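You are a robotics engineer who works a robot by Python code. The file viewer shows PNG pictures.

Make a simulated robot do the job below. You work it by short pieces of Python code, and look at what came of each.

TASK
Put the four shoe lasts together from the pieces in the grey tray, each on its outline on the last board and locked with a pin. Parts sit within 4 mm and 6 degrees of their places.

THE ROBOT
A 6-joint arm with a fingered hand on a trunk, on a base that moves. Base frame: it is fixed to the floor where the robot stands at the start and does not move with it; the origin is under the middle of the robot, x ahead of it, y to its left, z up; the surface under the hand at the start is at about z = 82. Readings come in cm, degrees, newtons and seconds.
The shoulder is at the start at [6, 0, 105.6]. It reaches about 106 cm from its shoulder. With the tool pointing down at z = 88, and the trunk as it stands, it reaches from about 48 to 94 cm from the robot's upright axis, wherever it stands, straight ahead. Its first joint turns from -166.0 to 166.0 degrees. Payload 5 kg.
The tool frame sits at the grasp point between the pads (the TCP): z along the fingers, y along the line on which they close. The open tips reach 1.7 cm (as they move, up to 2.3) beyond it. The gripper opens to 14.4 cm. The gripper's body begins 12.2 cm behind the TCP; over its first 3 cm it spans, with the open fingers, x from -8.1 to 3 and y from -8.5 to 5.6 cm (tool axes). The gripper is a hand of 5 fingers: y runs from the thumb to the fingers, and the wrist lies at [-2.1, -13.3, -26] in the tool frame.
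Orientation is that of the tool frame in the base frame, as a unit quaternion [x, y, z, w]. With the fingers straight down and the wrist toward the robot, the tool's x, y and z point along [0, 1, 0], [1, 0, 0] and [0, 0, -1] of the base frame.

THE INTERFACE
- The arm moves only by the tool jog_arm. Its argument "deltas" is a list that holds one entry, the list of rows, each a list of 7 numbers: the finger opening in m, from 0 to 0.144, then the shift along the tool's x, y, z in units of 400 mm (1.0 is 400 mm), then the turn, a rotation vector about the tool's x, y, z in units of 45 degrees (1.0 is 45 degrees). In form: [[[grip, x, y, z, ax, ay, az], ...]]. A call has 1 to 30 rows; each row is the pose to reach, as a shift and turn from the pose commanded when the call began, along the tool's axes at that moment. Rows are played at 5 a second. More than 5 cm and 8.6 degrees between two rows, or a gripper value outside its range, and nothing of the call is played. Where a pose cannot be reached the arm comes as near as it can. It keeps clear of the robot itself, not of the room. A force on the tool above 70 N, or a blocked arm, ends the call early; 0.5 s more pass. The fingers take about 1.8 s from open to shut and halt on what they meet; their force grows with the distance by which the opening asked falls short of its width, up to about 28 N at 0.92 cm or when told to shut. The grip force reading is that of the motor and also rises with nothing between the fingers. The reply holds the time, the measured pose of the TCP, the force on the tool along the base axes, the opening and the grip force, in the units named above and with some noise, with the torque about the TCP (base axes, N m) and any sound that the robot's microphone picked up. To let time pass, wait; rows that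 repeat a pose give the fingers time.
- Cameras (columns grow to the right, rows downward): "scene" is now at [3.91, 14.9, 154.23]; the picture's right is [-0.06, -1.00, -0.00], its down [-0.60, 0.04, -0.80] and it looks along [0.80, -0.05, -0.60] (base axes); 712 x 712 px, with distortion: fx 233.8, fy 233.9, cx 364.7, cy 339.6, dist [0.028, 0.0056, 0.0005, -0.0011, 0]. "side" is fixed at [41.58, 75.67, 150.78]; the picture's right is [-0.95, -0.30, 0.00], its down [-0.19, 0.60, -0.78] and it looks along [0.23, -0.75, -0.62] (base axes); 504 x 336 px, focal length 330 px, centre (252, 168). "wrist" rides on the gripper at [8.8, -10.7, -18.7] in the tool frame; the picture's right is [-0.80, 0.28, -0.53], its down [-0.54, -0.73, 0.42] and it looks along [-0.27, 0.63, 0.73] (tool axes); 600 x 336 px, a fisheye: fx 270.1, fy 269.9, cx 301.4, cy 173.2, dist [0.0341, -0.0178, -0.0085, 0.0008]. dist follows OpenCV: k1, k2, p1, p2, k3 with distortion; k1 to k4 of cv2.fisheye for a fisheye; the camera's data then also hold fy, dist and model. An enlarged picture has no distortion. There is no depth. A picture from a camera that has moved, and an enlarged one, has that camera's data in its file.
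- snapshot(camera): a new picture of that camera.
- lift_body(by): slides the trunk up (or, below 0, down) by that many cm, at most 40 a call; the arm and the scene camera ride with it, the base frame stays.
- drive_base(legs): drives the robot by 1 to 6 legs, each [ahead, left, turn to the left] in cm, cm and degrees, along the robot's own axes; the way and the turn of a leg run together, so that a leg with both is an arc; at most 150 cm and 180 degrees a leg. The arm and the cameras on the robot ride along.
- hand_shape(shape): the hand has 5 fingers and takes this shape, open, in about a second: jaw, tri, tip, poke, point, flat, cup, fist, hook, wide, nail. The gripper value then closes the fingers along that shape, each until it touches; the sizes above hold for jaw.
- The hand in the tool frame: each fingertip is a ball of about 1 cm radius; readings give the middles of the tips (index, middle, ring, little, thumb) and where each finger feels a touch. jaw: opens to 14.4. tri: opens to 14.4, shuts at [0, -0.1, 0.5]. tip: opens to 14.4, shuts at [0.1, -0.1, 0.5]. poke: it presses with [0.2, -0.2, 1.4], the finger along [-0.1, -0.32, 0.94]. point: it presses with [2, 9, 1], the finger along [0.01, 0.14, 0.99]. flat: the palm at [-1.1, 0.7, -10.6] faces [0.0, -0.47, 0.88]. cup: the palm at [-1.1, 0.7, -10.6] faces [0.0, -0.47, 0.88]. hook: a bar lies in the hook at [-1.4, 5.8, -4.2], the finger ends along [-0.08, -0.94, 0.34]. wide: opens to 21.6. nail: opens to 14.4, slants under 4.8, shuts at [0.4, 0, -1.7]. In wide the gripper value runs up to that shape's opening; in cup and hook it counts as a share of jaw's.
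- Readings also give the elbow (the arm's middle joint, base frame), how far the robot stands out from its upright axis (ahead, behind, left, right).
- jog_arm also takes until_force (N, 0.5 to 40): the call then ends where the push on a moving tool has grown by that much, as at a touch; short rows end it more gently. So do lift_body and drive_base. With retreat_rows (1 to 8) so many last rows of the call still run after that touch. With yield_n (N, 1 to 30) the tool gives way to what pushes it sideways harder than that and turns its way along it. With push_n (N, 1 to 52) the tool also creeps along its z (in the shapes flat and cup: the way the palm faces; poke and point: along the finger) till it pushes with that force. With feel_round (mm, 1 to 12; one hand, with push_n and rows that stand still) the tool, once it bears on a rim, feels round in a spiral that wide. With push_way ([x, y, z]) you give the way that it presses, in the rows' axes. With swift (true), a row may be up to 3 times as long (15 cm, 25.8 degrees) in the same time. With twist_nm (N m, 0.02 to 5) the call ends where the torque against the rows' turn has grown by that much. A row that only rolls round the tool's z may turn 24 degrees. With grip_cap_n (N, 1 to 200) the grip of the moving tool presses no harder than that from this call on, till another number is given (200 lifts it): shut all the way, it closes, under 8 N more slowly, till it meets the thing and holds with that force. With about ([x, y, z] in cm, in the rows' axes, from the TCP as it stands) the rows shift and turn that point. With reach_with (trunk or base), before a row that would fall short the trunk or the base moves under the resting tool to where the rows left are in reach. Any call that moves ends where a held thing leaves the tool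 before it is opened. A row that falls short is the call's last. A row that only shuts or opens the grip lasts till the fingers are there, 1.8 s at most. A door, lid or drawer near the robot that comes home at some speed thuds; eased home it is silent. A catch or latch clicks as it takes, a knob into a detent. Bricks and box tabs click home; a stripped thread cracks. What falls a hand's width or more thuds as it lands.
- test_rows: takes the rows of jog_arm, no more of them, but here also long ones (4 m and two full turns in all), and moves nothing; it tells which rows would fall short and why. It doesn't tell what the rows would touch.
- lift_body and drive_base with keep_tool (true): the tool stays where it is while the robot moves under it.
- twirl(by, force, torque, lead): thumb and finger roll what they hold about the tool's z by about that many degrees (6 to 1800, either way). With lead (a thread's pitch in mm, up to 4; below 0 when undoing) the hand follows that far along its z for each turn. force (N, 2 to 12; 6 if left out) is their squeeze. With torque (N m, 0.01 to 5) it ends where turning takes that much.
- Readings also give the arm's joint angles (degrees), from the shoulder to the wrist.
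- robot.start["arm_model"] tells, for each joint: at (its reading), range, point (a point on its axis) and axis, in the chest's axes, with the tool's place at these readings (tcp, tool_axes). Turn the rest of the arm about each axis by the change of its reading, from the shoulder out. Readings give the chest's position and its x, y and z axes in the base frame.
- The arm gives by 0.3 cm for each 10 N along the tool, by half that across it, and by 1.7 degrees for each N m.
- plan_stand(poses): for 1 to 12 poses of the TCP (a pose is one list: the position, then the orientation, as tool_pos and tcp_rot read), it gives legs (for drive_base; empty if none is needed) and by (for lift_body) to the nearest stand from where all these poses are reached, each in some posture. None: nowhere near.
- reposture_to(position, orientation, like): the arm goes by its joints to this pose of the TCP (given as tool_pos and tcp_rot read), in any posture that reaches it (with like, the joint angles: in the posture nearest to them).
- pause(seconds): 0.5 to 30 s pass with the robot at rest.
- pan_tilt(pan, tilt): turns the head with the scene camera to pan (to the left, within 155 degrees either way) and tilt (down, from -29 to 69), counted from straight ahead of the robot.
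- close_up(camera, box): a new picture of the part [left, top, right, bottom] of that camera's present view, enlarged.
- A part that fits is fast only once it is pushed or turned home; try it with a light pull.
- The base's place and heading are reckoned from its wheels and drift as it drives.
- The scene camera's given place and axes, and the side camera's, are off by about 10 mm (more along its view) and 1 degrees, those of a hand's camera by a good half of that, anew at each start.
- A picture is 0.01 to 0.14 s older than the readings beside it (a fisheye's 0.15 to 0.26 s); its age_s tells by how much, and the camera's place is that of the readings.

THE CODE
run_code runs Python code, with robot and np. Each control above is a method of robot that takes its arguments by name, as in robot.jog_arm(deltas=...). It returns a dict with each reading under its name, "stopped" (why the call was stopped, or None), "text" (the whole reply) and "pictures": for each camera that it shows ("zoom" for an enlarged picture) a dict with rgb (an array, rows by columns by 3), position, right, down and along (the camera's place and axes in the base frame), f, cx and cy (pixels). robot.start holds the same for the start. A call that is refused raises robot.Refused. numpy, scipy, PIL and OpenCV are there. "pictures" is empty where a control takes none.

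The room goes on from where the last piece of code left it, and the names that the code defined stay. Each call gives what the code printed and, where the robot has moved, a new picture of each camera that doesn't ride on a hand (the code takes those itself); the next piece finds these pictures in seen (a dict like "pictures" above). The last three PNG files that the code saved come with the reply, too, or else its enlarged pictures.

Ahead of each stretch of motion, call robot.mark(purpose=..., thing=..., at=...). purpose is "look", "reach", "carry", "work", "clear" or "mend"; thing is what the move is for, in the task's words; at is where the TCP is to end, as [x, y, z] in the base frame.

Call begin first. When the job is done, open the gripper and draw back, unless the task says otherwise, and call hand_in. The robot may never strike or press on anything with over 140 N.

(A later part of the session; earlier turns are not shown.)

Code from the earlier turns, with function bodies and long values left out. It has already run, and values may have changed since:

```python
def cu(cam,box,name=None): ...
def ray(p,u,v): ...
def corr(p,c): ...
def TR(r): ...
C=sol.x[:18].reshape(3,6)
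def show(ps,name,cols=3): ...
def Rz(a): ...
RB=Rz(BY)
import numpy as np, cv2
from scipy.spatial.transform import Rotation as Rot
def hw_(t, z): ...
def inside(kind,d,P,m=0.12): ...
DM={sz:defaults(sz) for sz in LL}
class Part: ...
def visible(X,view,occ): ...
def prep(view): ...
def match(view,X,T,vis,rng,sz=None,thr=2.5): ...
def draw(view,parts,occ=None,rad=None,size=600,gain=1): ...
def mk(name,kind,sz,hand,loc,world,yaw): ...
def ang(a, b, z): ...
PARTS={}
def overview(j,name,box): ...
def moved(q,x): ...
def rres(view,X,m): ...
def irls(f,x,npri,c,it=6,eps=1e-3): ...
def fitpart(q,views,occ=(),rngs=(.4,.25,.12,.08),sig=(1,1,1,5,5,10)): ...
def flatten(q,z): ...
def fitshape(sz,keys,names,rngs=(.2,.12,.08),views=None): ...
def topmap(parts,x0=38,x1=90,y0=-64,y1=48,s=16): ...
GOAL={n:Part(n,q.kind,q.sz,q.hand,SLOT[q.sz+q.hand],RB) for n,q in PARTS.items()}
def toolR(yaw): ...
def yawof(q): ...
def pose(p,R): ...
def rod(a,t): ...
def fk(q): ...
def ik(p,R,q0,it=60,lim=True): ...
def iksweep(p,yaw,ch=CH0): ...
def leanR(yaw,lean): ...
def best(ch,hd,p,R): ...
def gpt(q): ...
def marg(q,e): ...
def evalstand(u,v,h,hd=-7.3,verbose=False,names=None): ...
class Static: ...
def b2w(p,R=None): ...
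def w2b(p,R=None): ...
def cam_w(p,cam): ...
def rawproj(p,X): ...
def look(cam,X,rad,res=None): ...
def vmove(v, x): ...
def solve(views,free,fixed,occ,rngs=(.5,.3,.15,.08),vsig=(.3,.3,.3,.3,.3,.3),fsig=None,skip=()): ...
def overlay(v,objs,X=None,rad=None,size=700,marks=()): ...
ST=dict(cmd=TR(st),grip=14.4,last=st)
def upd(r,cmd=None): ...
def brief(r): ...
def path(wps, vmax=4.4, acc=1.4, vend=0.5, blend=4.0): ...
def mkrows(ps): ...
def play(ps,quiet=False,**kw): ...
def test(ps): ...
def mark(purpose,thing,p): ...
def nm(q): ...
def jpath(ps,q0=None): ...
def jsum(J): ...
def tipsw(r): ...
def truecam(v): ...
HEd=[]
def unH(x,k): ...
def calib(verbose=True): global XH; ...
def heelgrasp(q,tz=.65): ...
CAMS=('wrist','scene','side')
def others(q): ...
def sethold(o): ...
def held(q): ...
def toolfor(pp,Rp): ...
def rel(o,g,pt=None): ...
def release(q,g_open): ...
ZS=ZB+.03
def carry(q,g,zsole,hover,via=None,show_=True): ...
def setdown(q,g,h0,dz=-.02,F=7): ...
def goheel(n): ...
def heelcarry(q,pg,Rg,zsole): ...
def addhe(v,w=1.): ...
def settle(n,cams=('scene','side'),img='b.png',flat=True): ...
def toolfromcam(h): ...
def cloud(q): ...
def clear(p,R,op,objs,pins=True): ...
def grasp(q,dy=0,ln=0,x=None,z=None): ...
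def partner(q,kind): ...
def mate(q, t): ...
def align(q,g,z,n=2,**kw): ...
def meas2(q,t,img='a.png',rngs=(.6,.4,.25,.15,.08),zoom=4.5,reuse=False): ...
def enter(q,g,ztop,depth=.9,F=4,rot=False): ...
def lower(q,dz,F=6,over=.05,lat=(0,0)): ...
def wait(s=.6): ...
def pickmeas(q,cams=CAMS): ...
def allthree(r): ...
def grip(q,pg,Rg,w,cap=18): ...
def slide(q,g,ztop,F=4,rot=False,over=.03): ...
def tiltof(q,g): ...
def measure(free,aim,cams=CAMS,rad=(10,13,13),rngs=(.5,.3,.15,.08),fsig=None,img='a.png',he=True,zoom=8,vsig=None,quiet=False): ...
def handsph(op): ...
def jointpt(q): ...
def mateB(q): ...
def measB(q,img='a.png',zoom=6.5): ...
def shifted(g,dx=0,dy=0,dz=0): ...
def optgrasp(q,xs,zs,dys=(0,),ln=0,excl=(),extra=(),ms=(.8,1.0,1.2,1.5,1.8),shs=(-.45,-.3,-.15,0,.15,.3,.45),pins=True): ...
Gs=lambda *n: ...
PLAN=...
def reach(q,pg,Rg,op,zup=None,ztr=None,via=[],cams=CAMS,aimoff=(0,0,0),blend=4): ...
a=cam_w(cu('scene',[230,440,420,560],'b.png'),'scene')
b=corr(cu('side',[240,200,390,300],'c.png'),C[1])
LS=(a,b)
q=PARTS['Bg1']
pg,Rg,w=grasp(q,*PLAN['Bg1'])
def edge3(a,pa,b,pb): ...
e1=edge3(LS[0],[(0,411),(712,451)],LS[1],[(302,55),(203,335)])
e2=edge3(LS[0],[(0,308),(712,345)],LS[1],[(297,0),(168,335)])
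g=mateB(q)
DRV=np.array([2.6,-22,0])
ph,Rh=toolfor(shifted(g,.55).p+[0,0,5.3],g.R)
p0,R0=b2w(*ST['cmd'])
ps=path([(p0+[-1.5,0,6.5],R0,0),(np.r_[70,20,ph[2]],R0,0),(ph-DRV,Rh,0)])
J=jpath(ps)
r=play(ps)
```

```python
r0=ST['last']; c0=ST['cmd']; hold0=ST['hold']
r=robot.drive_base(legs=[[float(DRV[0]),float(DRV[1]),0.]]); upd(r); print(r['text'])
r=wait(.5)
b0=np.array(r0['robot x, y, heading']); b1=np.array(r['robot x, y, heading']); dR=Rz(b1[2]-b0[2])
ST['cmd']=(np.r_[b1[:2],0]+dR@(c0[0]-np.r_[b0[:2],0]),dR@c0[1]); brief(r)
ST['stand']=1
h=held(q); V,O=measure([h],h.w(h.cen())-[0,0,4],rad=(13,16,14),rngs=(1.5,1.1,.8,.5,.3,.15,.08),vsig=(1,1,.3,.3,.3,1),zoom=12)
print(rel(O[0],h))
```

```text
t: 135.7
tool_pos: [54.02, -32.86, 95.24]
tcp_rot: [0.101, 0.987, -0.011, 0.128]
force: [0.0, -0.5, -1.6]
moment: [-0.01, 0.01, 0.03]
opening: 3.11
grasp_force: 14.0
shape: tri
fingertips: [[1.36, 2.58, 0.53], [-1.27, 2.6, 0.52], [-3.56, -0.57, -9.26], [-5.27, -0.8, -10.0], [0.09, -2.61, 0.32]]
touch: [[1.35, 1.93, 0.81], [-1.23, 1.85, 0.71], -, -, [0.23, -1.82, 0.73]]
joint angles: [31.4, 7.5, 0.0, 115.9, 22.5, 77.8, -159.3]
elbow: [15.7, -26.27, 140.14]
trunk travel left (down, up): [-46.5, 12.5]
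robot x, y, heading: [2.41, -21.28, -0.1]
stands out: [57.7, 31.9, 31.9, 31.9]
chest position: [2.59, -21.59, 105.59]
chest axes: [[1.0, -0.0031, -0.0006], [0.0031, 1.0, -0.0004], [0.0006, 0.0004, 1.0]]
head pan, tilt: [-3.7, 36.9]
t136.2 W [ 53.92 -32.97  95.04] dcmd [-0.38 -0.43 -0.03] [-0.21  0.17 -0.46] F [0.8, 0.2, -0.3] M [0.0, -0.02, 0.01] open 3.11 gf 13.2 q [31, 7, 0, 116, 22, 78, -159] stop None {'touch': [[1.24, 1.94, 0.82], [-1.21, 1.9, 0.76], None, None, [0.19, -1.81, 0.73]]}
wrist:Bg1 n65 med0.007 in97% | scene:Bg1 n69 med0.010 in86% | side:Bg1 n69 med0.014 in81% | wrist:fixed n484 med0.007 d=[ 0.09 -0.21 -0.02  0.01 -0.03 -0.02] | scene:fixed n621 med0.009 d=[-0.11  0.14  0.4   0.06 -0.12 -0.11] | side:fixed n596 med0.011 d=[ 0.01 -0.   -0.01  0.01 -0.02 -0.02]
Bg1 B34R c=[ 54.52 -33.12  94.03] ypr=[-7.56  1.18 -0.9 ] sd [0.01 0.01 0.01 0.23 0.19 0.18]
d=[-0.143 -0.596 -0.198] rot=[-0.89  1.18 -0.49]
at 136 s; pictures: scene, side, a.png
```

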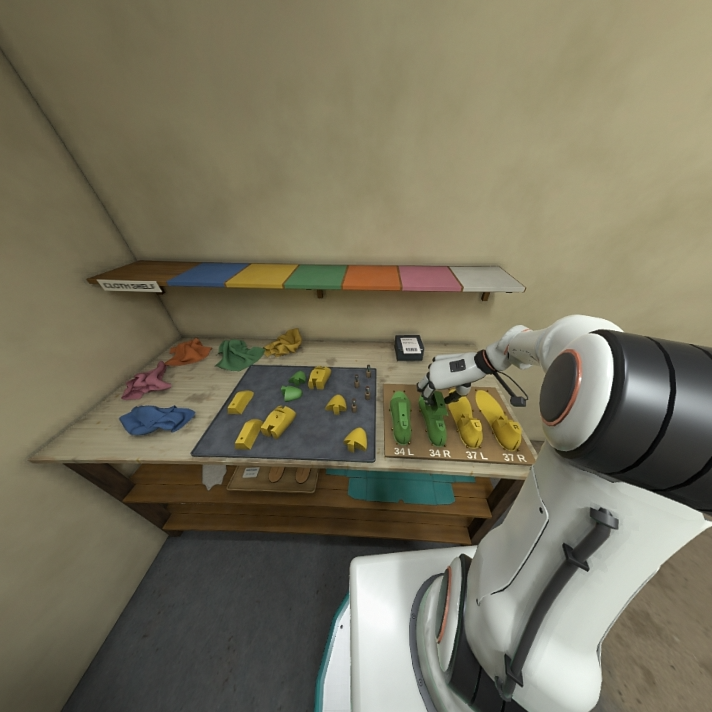

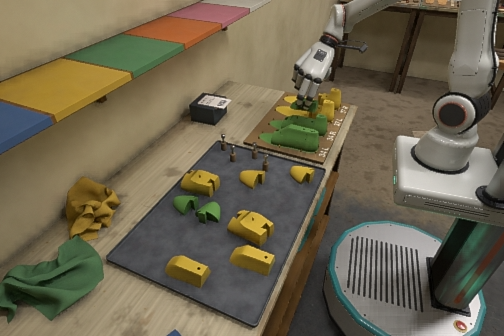

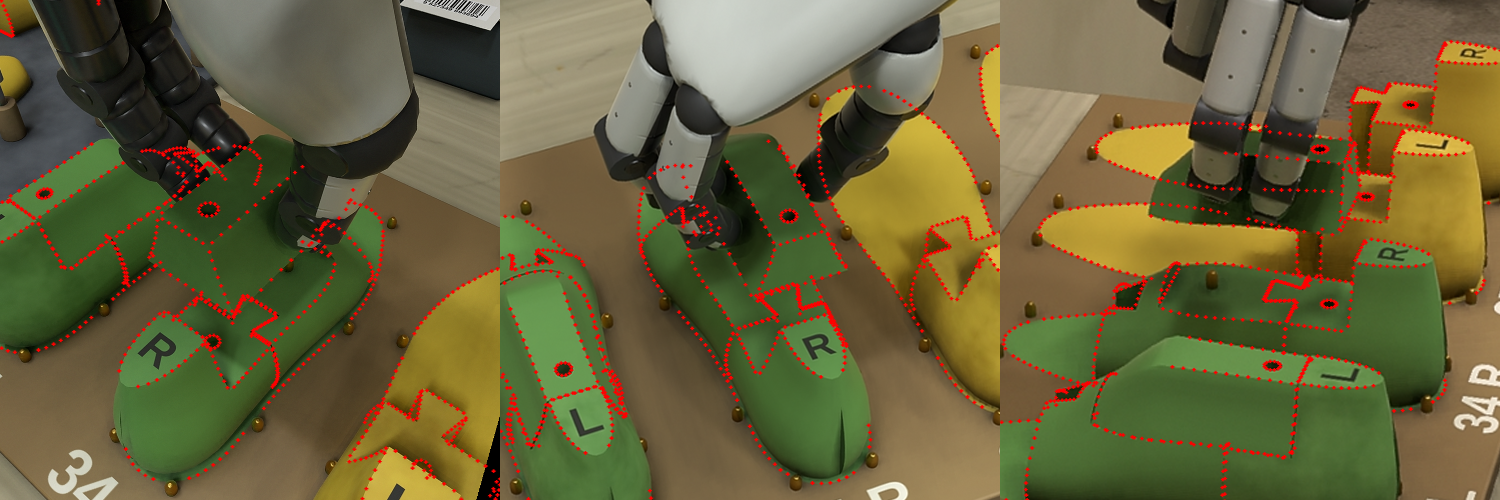

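```python
pm,Rm=TR(ST['last']); ST['cmd']=(pm+[-.05,.1,0],Rot.from_rotvec(np.radians([.2,-.15,.2])).as_matrix()@Rm); addhe(V[0]); calib(); sethold(O[0])
g=mateB(q)
def comein(q,g,z=1.25):
    pa,Ra=toolfor(shifted(g,.4).p+[0,0,2.4],g.R); pb,Rb=toolfor(shifted(g,.03).p+[0,0,z],g.R)
    ps=path([(pa,Ra,0),(pb,Rb,0)],vmax=1.5,acc=.6,vend=.15,blend=.8); mark('carry',nm(q),toolfor(g.p,g.R)[0]); return play(ps,until_force=6)
r=comein(q,g); wait(); g,e=measB(q,img=None)
if np.abs(e[:2]).max()<.2 and e[2]>1.02:
    r=slide(q,g,.97,rot=tiltof(q,g)>.5,over=.05); wait(.5); g,e=measB(q)
```

```text
he [-0.11  0.88  0.5  -0.46 -0.24  0.  ] s-0.35 [ 0.04 -0.32 -0.15 -0.03  0.02  0.07] last res [-0.    0.    0.   -0.    0.01  0.  ]
t138.3 W [ 53.46 -33.22  91.14] dcmd [ 0.01 -0.15 -0.01] [ 0.11  0.06 -0.06] F [-0.7, -0.5, -1.0] M [0.01, -0.01, -0.01] open 3.11 gf 13.6 q [33, 10, 0, 119, 27, 74, -165] stop None {'touch': [[1.28, 1.95, 0.9], [-1.2, 1.9, 0.81], None, None, [0.2, -1.82, 0.65]]}
wrist:Bg1 n51 med0.009 in94% | wrist:HgR n58 med0.011 in98% | wrist:Mg1 n29 med0.010 in86% | scene:Bg1 n70 med0.011 in87% | scene:HgR n49 med0.010 in90% | scene:Mg1 n11 med0.011 in64% | side:Bg1 n50 med0.013 in90% | side:HgR n54 med0.007 in81% | side:Mg1 n64 med0.014 in86% | wrist:fixed n341 med0.006 d=[ 0.02  0.15 -0.08  0.02  0.12  0.09] | scene:fixed n329 med0.009 d=[-0.15  0.34  0.36  0.03 -0.05 -0.1 ] | side:fixed n358 med0.011 d=[ 0.01 -0.   -0.01  0.   -0.02 -0.01]
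Bg1 B34R c=[ 53.96 -33.11  90.15] ypr=[-6.9  -0.09  0.19] sd [0.01 0.01 0.01 0.24 0.2  0.16]
HgR H34R c=[ 49.49 -32.5   86.64] ypr=[-7.63 -0.01  0.01] sd [0.01 0.01 0.01 0.09 0.09 0.19]
Mg1 M34R c=[ 56.81 -33.43  85.46] ypr=[-7.05  0.02  0.  ] sd [0.01 0.01 0.01 0.09 0.09 0.13]
PEG d=[ 0.012 -0.013  1.242] rot=[ 0.19 -0.09  0.33] HOLE d=[ 0.011 -0.048  1.234] rot=[ 0.19 -0.09  0.33] stretch -0.084 heel d=[-0.004  0.098  0.008] rot=[ 0.01 -0.01 -0.37] mid d=[-0.089  0.095  0.005] rot=[0.   0.02 0.21]
t141.7 W [ 53.68 -33.14  90.06] dcmd [ 0.24 -0.09  0.21] [0.09 0.06 0.06] F [-0.6, 0.0, -1.1] M [-0.01, -0.02, -0.03] open 3.22 gf 13.9 q [32, 11, 0, 120, 28, 72, -166] stop None {'touch': [[1.14, 1.79, 0.77], [-1.1, 1.85, 0.93], None, None, [0.25, -1.9, 0.66]]}
wrist:Bg1 n52 med0.009 in83% | wrist:HgR n49 med0.006 in100% | wrist:Mg1 n22 med0.004 in91% | scene:Bg1 n68 med0.015 in65% | scene:HgR n55 med0.011 in87% | scene:Mg1 n21 med0.026 in52% | side:Bg1 n39 med0.011 in85% | side:HgR n35 med0.006 in100% | side:Mg1 n37 med0.013 in76% | wrist:fixed n313 med0.006 d=[ 0.04  0.15 -0.07  0.    0.08  0.03] | scene:fixed n302 med0.008 d=[-0.16  0.33  0.36  0.05 -0.04 -0.1 ] | side:fixed n345 med0.011 d=[ 0.02 -0.   -0.01 -0.   -0.01 -0.02]
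Bg1 B34R c=[ 53.96 -33.06  88.9 ] ypr=[-7.16  0.21  0.  ] sd [0.01 0.01 0.01 0.28 0.23 0.17]
HgR H34R c=[ 49.48 -32.5   86.64] ypr=[-7.51  0.03 -0.  ] sd [0.01 0.01 0.01 0.09 0.09 0.21]
Mg1 M34R c=[ 56.84 -33.41  85.45] ypr=[-7.13 -0.01 -0.02] sd [0.02 0.01 0.01 0.1  0.09 0.13]
PEG d=[-0.02  -0.015 -0.025] rot=[ 0.    0.21 -0.24] HOLE d=[-0.019  0.01  -0.004] rot=[ 0.    0.21 -0.24] stretch -0.045 heel d=[-0.013  0.091  0.004] rot=[-0.    0.03 -0.25] mid d=[-0.058  0.121  0.001] rot=[-0.02 -0.01  0.14]
at 142 s; pictures: scene, side, a.png
```

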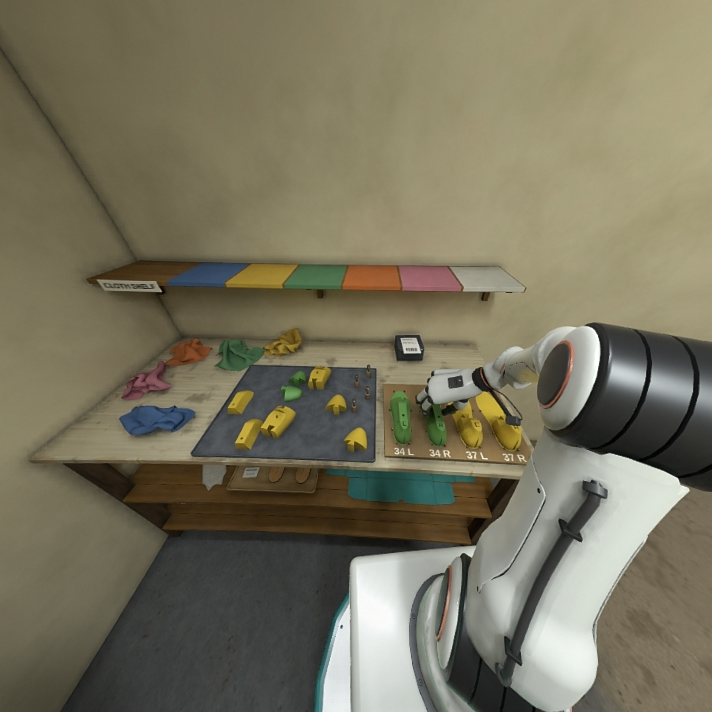

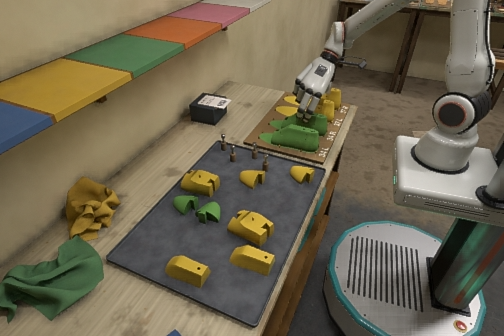

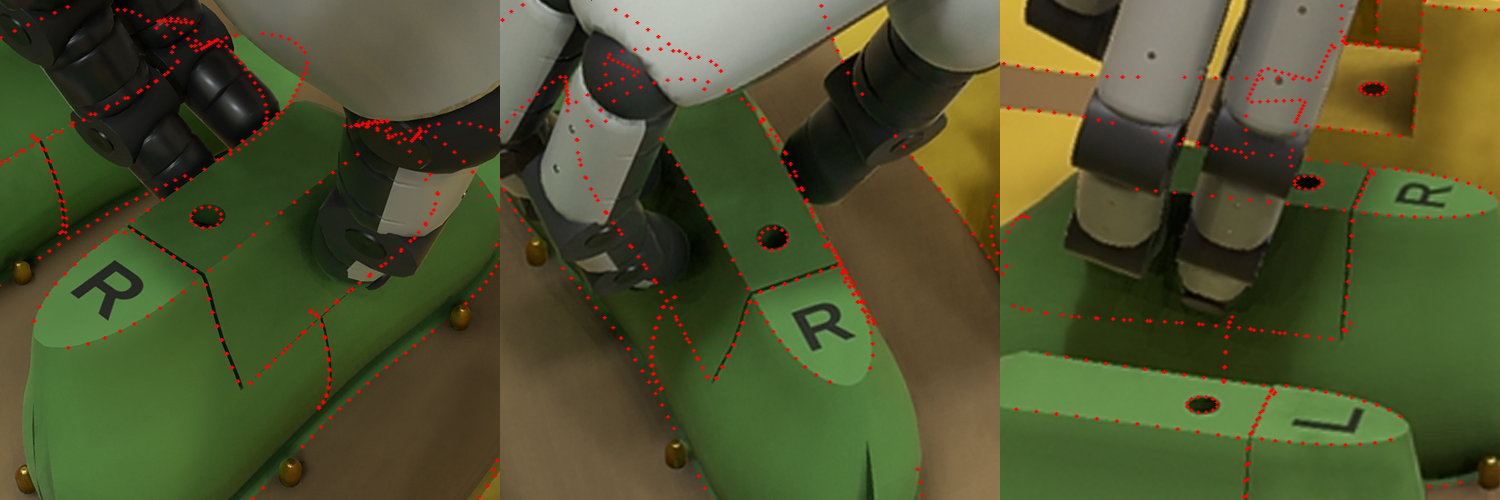

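```python
PARTS[q.name]=held(q); flatten(PARTS[q.name],ZS+DM['34']['hs'])
release(q,5.2); calib()
q=PARTS['My2']; pg,Rg,w=grasp(q,*PLAN['My2']); print(w,clear(pg+Rg[:,1]*.15,Rg,w+1.6,list(PARTS.values())))
V=reach(q,pg+Rg[:,1]*.15,Rg,w+1.6,zup=95.,ztr=93.,cams=CAMS)
```

```text
he [-0.11  0.88  0.51 -0.46 -0.25  0.  ] s-0.35 [ 0.04 -0.2  -0.2  -0.01  0.06  0.1 ] last res [-0.02 -0.04  0.02  0.01 -0.04  0.  ]
7.093421723212422 {'My2': 0.36, 'By2': 0.76}
18 end [-34.  27. 104.  39.  24. -70.] min [ -34.    1.  102.   26.   24. -166.] max [ 33.  27. 125.  39.  76. -63.] maxstep 10 err 0.00 sv 4.8
t148.6 W [58.26 20.34 85.73] dcmd [0.4  0.06 0.15] [-0.38 -0.03  0.21] F [0.3, 0.1, -0.1] M [0.02, 0.0, -0.02] open 8.69 gf 0.0 q [-34, 27, 0, 103, 38, 25, -70] stop None {}
[[1.21, 5.37, 0.56], [-1.18, 5.36, 0.61], [-3.45, -0.96, -7.78], [-5.19, -1.2, -8.75], [0.03, -5.48, 0.43]]
wrist:My2 n120 med0.004 in97% | scene:My2 n110 med0.005 in99% | side:My2 n129 med0.006 in95% | wrist:fixed n51 med0.007 d=[ 0.18 -0.01 -0.16  0.19 -0.05  0.03] | scene:fixed n141 med0.004 d=[-0.12  0.18  0.46  0.1  -0.06 -0.07] | side:fixed n221 med0.007 d=[-0.    0.    0.01 -0.   -0.   -0.  ]
My2 M37R c=[57.93 19.98 84.73] ypr=[-2.263e+01 -6.000e-02 -2.000e-02] sd [0.01 0.01 0.01 0.09 0.07 0.09]
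d=[-0.    -0.006 -0.003] rot=[-0.01 -0.01 -0.03]
at 149 s; pictures: scene, side, a.png
```

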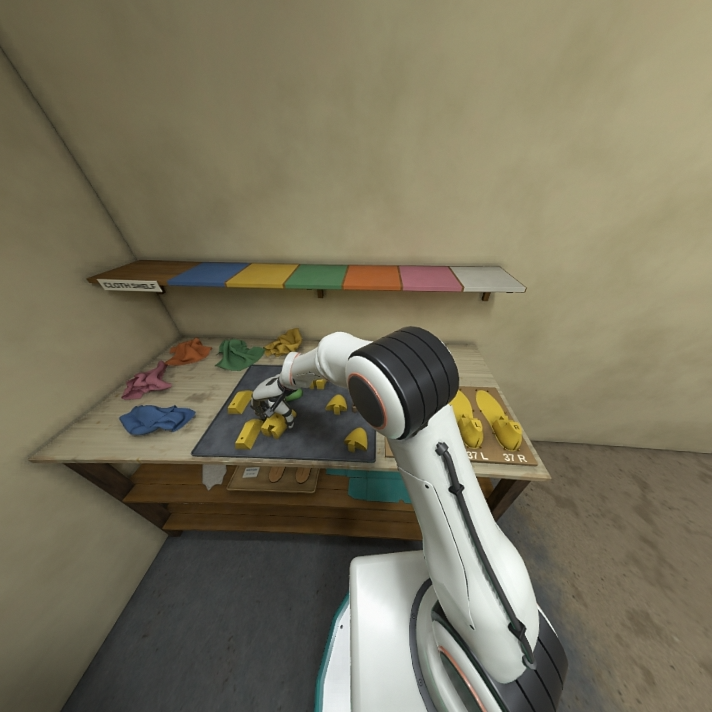

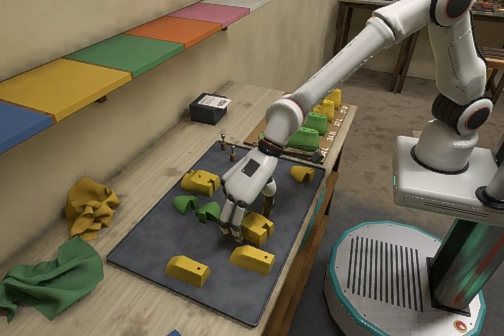

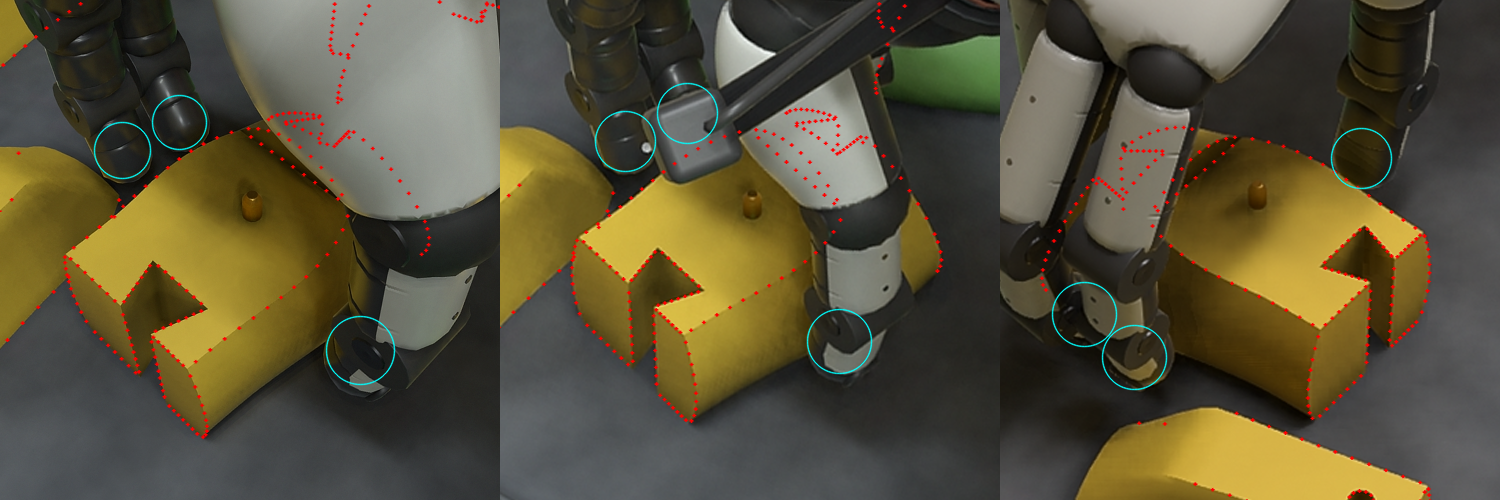

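```python
def domiddle(q,pg,Rg,w,zsole,via=None):
    calib(False)
    r=grip(q,pg,Rg,w+.7,cap=20); assert allthree(r)
    pickmeas(q)
    t=partner(q,'H'); g=mate(q,t); d=DM[q.sz]
    r=carry(q,g,zsole,d['hs']+.7,via=via); wait(); t,g,e=meas2(q,t,img=None)
    r=align(q,g,d['hs']+.27,n=3); wait(); t,g,e=meas2(q,t)
    return t,g,e
def finishM(q,t,g,e):
    d=DM[q.sz]
    r=slide(q,g,d['hs'],rot=tiltof(q,g)>.6); wait(.5); return meas2(q,t,zoom=7)
t,g,e=domiddle(q,pg,Rg,w,92.8)
if np.abs(e[:2]).max()<.16 and e[2]>DM[q.sz]['hs']+.05: t,g,e=finishM(q,t,g,e)
```

```text
t150.5 W [57.96 20.16 85.65] dcmd [0.18 0.01 0.06] [-0.44 -0.04  0.11] F [0.9, 0.8, 0.2] M [0.02, -0.01, 0.02] open 6.34 gf 20.2 q [-34, 27, 0, 104, 38, 25, -70] stop None {'touch': [[1.06, 3.26, 0.8], [-1.24, 3.88, 0.72], None, None, [0.07, -3.49, 0.53]]}
[[1.31, 3.96, 0.63], [-1.17, 4.62, 0.51], [-3.5, -0.93, -8.57], [-5.1, -0.99, -9.46], [0.03, -4.34, 0.36]]
wrist:My2 n119 med0.004 in97% | scene:My2 n110 med0.005 in100% | side:My2 n128 med0.006 in92% | wrist:fixed n54 med0.009 d=[-0.05 -0.04 -0.15  0.18 -0.19  0.19] | scene:fixed n147 med0.006 d=[-0.22  0.19  0.57  0.11 -0.1   0.02] | side:fixed n218 med0.008 d=[-0.  0.  0. -0. -0. -0.]
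My2 M37R c=[57.87 19.84 84.74] ypr=[-23.17  -0.12  -0.16] sd [0.01 0.01 0.01 0.17 0.11 0.09]
moved by grip d=[-0.003 -0.155  0.002] rot=[-0.16 -0.07 -0.57]
24 end [  46.   40.   73.   -3.  108. -163.] min [ -34.    6.   72.   -5.   25. -163.] max [ 46.  40. 116.  38. 111. -61.] maxstep 8 err 0.00 sv 5.0
t156.6 W [ 54.96 -55.15  91.53] dcmd [-0.01 -0.17 -0.03] [-0.11  0.09  0.01] F [1.0, -0.4, -1.5] M [0.0, 0.01, -0.01] open 6.25 gf 20.1 q [46, 40, 0, 74, -3, 108, -162] stop None {'touch': [[1.13, 3.19, 0.79], [-1.39, 3.78, 0.88], None, None, [0.17, -3.48, 0.63]]}
wrist:My2 n115 med0.005 in94% | wrist:HyR n96 med0.011 in95% | scene:My2 n133 med0.007 in91% | scene:HyR n78 med0.006 in91% | side:My2 n116 med0.019 in71% | side:HyR n86 med0.012 in81% | wrist:fixed n166 med0.005 d=[-0.07  0.06  0.03  0.06 -0.01  0.15] | scene:fixed n129 med0.005 d=[-0.27  0.27  0.49  0.06 -0.09  0.02] | side:fixed n215 med0.010 d=[ 0.01  0.   -0.01 -0.   -0.   -0.  ]
My2 M37R c=[ 55.05 -55.27  90.49] ypr=[-8.    1.08  0.03] sd [0.01 0.01 0.01 0.16 0.11 0.11]
HyR H37R c=[ 47.   -54.28  86.96] ypr=[-6.91  0.03 -0.03] sd [0.01 0.01 0.01 0.08 0.08 0.13]
JOINT d=[-0.133  0.065  4.913] rot=[ 0.03  1.08 -0.59]  partner d=[-0.07   0.144  0.004] rot=[-0.03  0.03  0.35]
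t158.0 W [ 55.2  -54.93  91.32] dcmd [ 0.16  0.08 -0.03] [ 0.09  0.46 -0.23] F [0.3, 0.5, -1.9] M [-0.03, -0.01, 0.01] open 6.25 gf 20.0 q [46, 40, 0, 74, -3, 107, -163] stop None {'touch': [[1.09, 3.22, 0.77], [-1.29, 3.76, 0.77], None, None, [-0.07, -3.56, 0.55]]}
wrist:My2 n115 med0.005 in97% | wrist:HyR n98 med0.011 in93% | scene:My2 n136 med0.006 in94% | scene:HyR n81 med0.008 in89% | side:My2 n130 med0.021 in72% | side:HyR n87 med0.009 in84% | wrist:fixed n168 med0.005 d=[-0.05  0.16  0.03  0.11  0.02  0.1 ] | scene:fixed n132 med0.005 d=[-0.26  0.26  0.49  0.05 -0.1   0.03] | side:fixed n224 med0.010 d=[ 0.01  0.   -0.01 -0.   -0.   -0.  ]
My2 M37R c=[ 55.24 -55.24  90.29] ypr=[-7.56  0.3   0.23] sd [0.01 0.01 0.01 0.16 0.11 0.11]
HyR H37R c=[ 47.   -54.28  86.96] ypr=[-6.92  0.04 -0.05] sd [0.01 0.01 0.01 0.08 0.08 0.12]
JOINT d=[0.072 0.095 4.661] rot=[ 0.23  0.3  -0.14]  partner d=[-0.065  0.14   0.005] rot=[-0.05  0.04  0.34]
t162.8 W [ 55.14 -55.19  86.71] dcmd [ 0.19 -0.1   0.05] [ 0.09  0.46 -0.23] F [0.5, 0.1, -2.0] M [0.0, -0.01, 0.0] open 6.24 gf 19.8 q [46, 43, 0, 76, 0, 102, -163] stop None {'touch': [[1.12, 3.25, 0.77], [-1.35, 3.83, 0.81], None, None, [0.01, -3.41, 0.64]]}
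wrist:My2 n73 med0.012 in75% | wrist:HyR n97 med0.009 in96% | scene:My2 n88 med0.015 in69% | scene:HyR n87 med0.007 in91% | side:My2 n60 med0.015 in75% | side:HyR n95 med0.010 in85% | wrist:fixed n85 med0.004 d=[-0.03  0.07  0.03  0.22 -0.04  0.07] | scene:fixed n138 med0.005 d=[-0.19  0.21  0.41 -0.01  0.02 -0.04] | side:fixed n245 med0.010 d=[ 0.01 -0.   -0.01 -0.   -0.   -0.01]
My2 M37R c=[ 55.14 -55.28  85.73] ypr=[-7.02 -0.91 -0.46] sd [0.01 0.01 0.01 0.2  0.16 0.14]
HyR H37R c=[ 47.02 -54.28  86.96] ypr=[-6.68 -0.01 -0.05] sd [0.01 0.01 0.01 0.08 0.08 0.13]
JOINT d=[ 0.014 -0.048  0.021] rot=[-0.46 -0.91  0.16]  partner d=[-0.046  0.161  0.007] rot=[-0.05 -0.01  0.58]
at 163 s; pictures: scene, side, a.png
```

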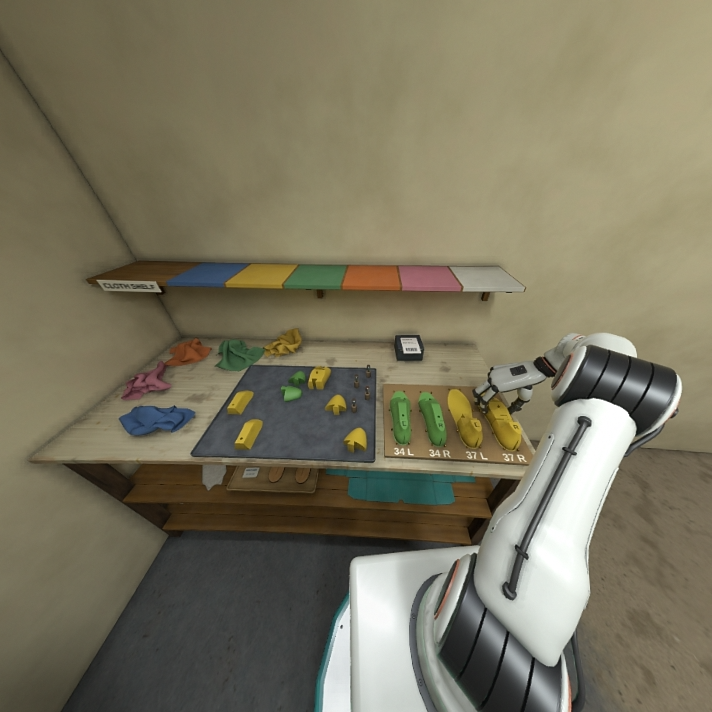

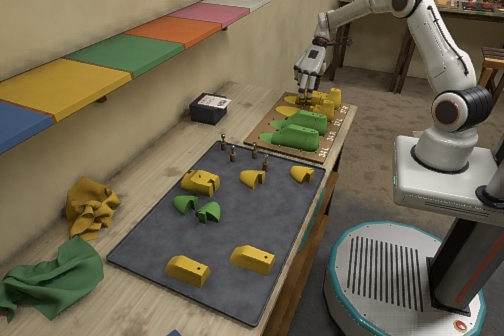

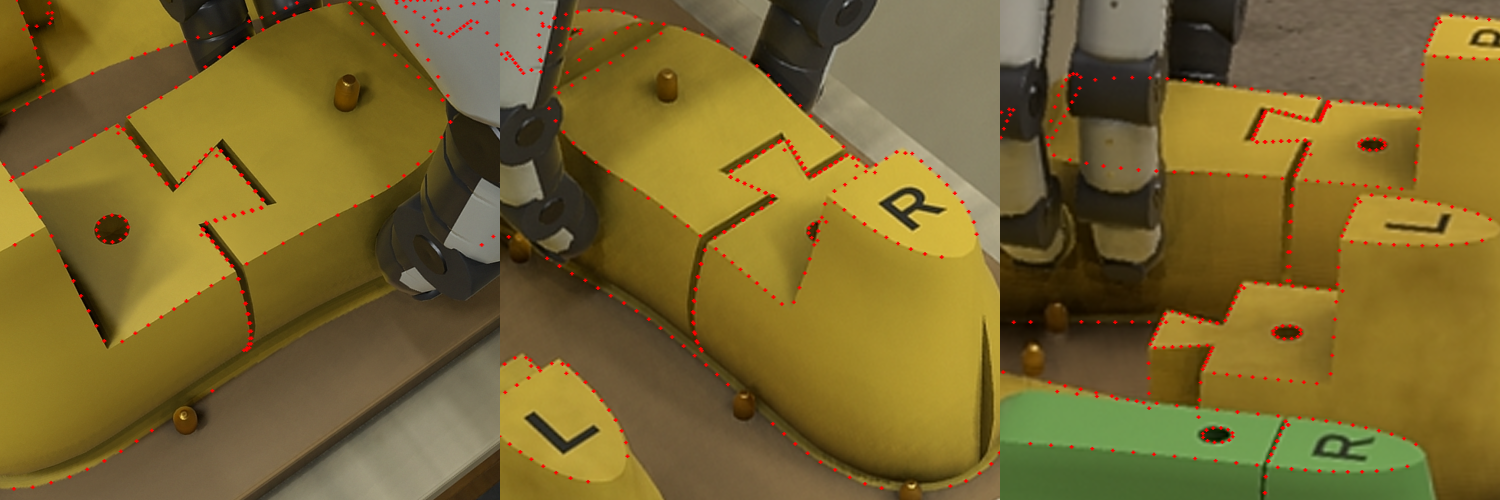

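```python
HEd.pop()
cw=b2w(*ST['cmd']); hh=held(q)
r=play([(cw[0]-[0,0,z],cw[1],0) for z in (.1,.2,.27,.27)],until_force=5)
hh=mate(q,t); sethold(hh); t,g,e=meas2(q,t,zoom=7,rngs=(.25,.15,.08))
```

```text
t164.3 W [ 55.09 -55.16  86.66] dcmd [ 0.14 -0.07  0.27] [ 0.06  0.23 -0.12] F [-0.2, -0.7, 2.5] M [-0.04, 0.01, 0.01] open 6.25 gf 19.7 q [46, 42, 0, 76, 0, 101, -163] stop None {'touch': [[1.04, 3.16, 0.74], [-1.29, 3.85, 0.82], None, None, [0.05, -3.5, 0.56]]}
wrist:My2 n81 med0.011 in79% | wrist:HyR n102 med0.010 in95% | scene:My2 n89 med0.016 in87% | scene:HyR n80 med0.022 in66% | side:My2 n64 med0.020 in70% | side:HyR n90 med0.008 in88% | wrist:fixed n86 med0.004 d=[-0.13 -0.06  0.07  0.14  0.02  0.12] | scene:fixed n133 med0.010 d=[-0.35  0.28  0.46  0.28  0.03 -0.32] | side:fixed n242 med0.009 d=[ 0.01 -0.   -0.01 -0.   -0.   -0.  ]
My2 M37R c=[ 55.14 -55.25  85.66] ypr=[-7.29 -0.43 -0.01] sd [0.01 0.01 0.01 0.19 0.15 0.13]
HyR H37R c=[ 47.01 -54.28  86.95] ypr=[-6.89 -0.03 -0.09] sd [0.01 0.01 0.01 0.08 0.08 0.13]
JOINT d=[ 0.003  0.041 -0.02 ] rot=[-0.01 -0.43  0.1 ]  partner d=[-0.052  0.14   0.006] rot=[-0.09 -0.03  0.37]
at 164 s; pictures: scene, side, a.png
```

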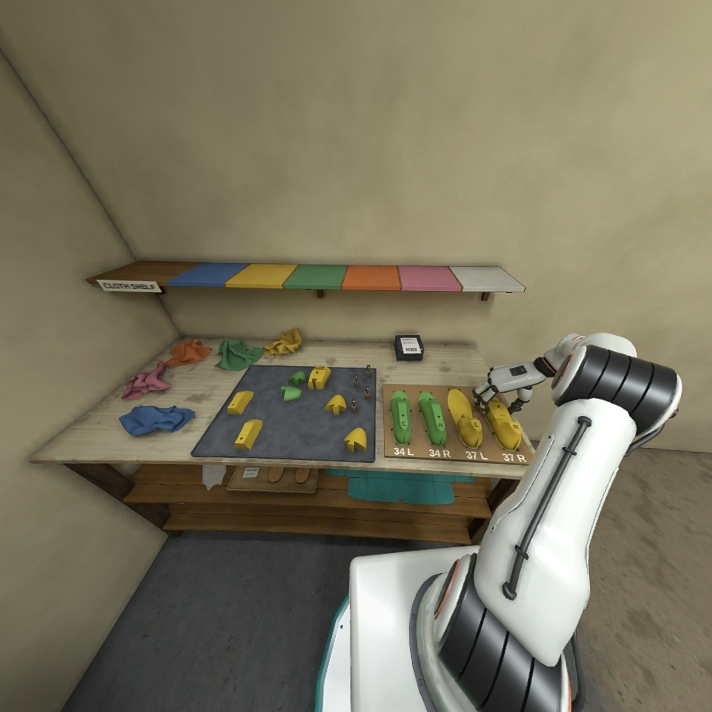

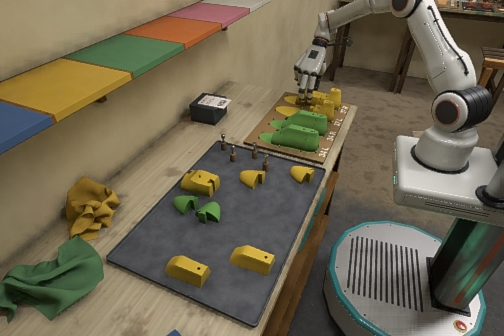

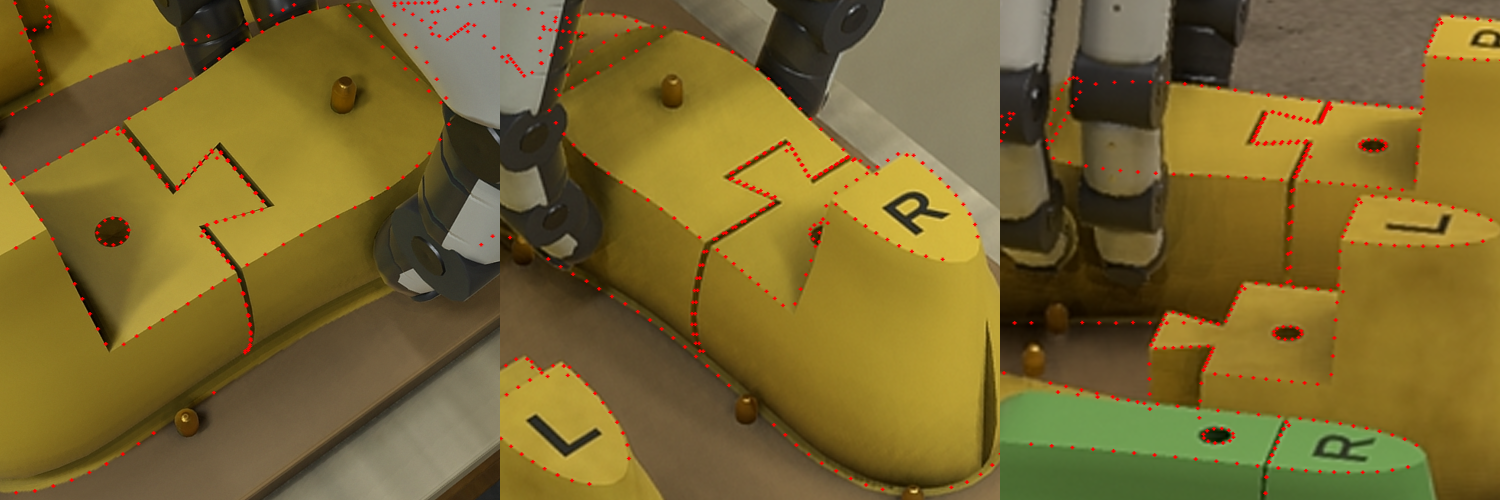

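```python
HEd.pop(); PARTS[q.name]=held(q); flatten(PARTS[q.name],ZS)
release(q,8.2); calib()
def shelfgap(ps):
    o=[]
    for p,R,_ in ps:
        for c,rr in [((-2.1,-13.3,-26),6.5),((-5,-2,-14),4.5),((-2.1,-9,-20),5)]:
            X=p+R@c; u=(RB.T@X)[0]; o.append(np.hypot(max(84.2-u,0),max(120-X[2],X[2]-122,0))-rr)
    return round(min(o),1)
def reach(q,pg,Rg,op,zup=None,ztr=None,via=[],cams=CAMS,aimoff=(0,0,0),blend=4,slant=0,down=[]):
    p0,R0=b2w(*ST['cmd']); zup=zup or 95.; ztr=ztr or max(93.,pg[2]+6)
    ps=path([(np.r_[p0[:2],zup],R0,ST['grip'])]+via+[(np.r_[pg[:2],ztr]-RB[:,0]*slant,Rg,op)]+[(pg+RB@np.array(v),Rg,op) for v in down]+[(pg,Rg,op)],blend=blend,vend=.4)
    i0=next(i for i,p in enumerate(ps) if p[0][2]>zup-1.5); g0=ST['grip']; ps=[(p,R,g0+(op-g0)*np.clip((i-i0)/3,0,1)) for i,(p,R,_) in enumerate(ps)]
    J=jpath(ps); sg=shelfgap(ps); cl={}
    for p,R,gg in ps:
        for k,v in clear(p,R,gg,list(PARTS.values())).items(): cl[k]=min(v,cl.get(k,9))
    print(len(ps),jsum(J),'shelf',sg,cl); assert J[:,6].max()<.1 and np.abs(J[:,5]).max()<171 and J[:,2].max()<146 and sg>2 and min(list(cl.values())+[1])>.1
    mark('reach',nm(q),pg); r=play(ps); print(r['fingertips'])
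    V,O=measure([q],q.w(q.cen())+aimoff,cams=cams,img=None,rngs=(.7,.4,.2,.08),fsig=[(.2,.2,.02,.1,.1,1)],vsig=(.5,.5,.5,.3,.3,.3)); print(rel(O[0],q)); addhe(V[0]); PARTS[q.name]=O[0]
    tw=tipsw(r); show([overlay(v,list(PARTS.values()),rad=8,size=500,marks=[(tw[i],1.) for i in (0,1,4)]) for v in V],'a.png',len(V)); return V
q=PARTS['My1']; pg,Rg,w=grasp(q,0,0,12.2,2.9)
V=reach(q,pg+Rg[:,1]*-.05,Rg,w+1.25,zup=95.5,ztr=93.5,slant=7,down=[(-.7,0,2.8)])
o=settle('My2')
```

```text
he [-0.12  0.9   0.51 -0.41 -0.25 -0.02] s-0.37 [ 0.08 -0.2  -0.21 -0.07  0.05 -0.01] last res [ 0.02 -0.12 -0.02 -0.1  -0.02 -0.1 ]
23 end [ -14.   55.   56.   20.   72. -106.] min [ -15.   23.   56.   -3.   70. -164.] max [  46.   55.   95.   22.  109. -105.] maxstep 9 err 0.00 sv 7.0 shelf 2.9 {'My2': 0.41, 'My1': 0.45, 'Tg1': 0.32}
t172.0 W [77.28  8.23 85.89] dcmd [ 0.05  0.19 -0.09] [-0.07  0.05 -0.06] F [-0.2, 0.2, -0.3] M [0.03, -0.03, -0.01] open 8.16 gf 0.0 q [-14, 54, 0, 56, 20, 72, -106] stop None {}
[[1.19, 5.09, 0.68], [-1.25, 4.97, 0.48], [-3.53, -1.02, -7.96], [-5.1, -1.19, -8.68], [-0.06, -5.24, 0.43]]
wrist:My1 n110 med0.004 in97% | scene:My1 n163 med0.007 in93% | side:My1 n123 med0.010 in94% | wrist:fixed n54 med0.005 d=[-0.18  0.08  0.13 -0.06 -0.05 -0.  ] | scene:fixed n95 med0.011 d=[-0.08  0.23  0.4   0.01 -0.14 -0.08] | side:fixed n161 med0.013 d=[-0.    0.   -0.01  0.   -0.    0.  ]
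My1 M37L c=[78.04  8.08 84.72] ypr=[-7.36 -0.03 -0.04] sd [0.01 0.01 0.01 0.09 0.08 0.1 ]
d=[ 0.002  0.014 -0.007] rot=[-0.04 -0.03  0.05]
scene:My2 n113 med0.007 in90% | side:My2 n101 med0.009 in87% | scene:fixed n250 med0.006 d=[-0.18  0.2   0.39  0.03 -0.1   0.01] | side:fixed n393 med0.010 d=[ 0.01 -0.   -0.01 -0.   -0.01 -0.01]
My2 M37R c=[ 55.24 -55.25  85.65] ypr=[-7.18  0.02 -0.03] sd [0.01 0.02 0.01 0.09 0.08 0.15]
placed My2 d=[0.027 0.2   0.001] rot=[-0.03  0.02  0.09]
at 172 s; pictures: scene, side, a.png, b.png
```

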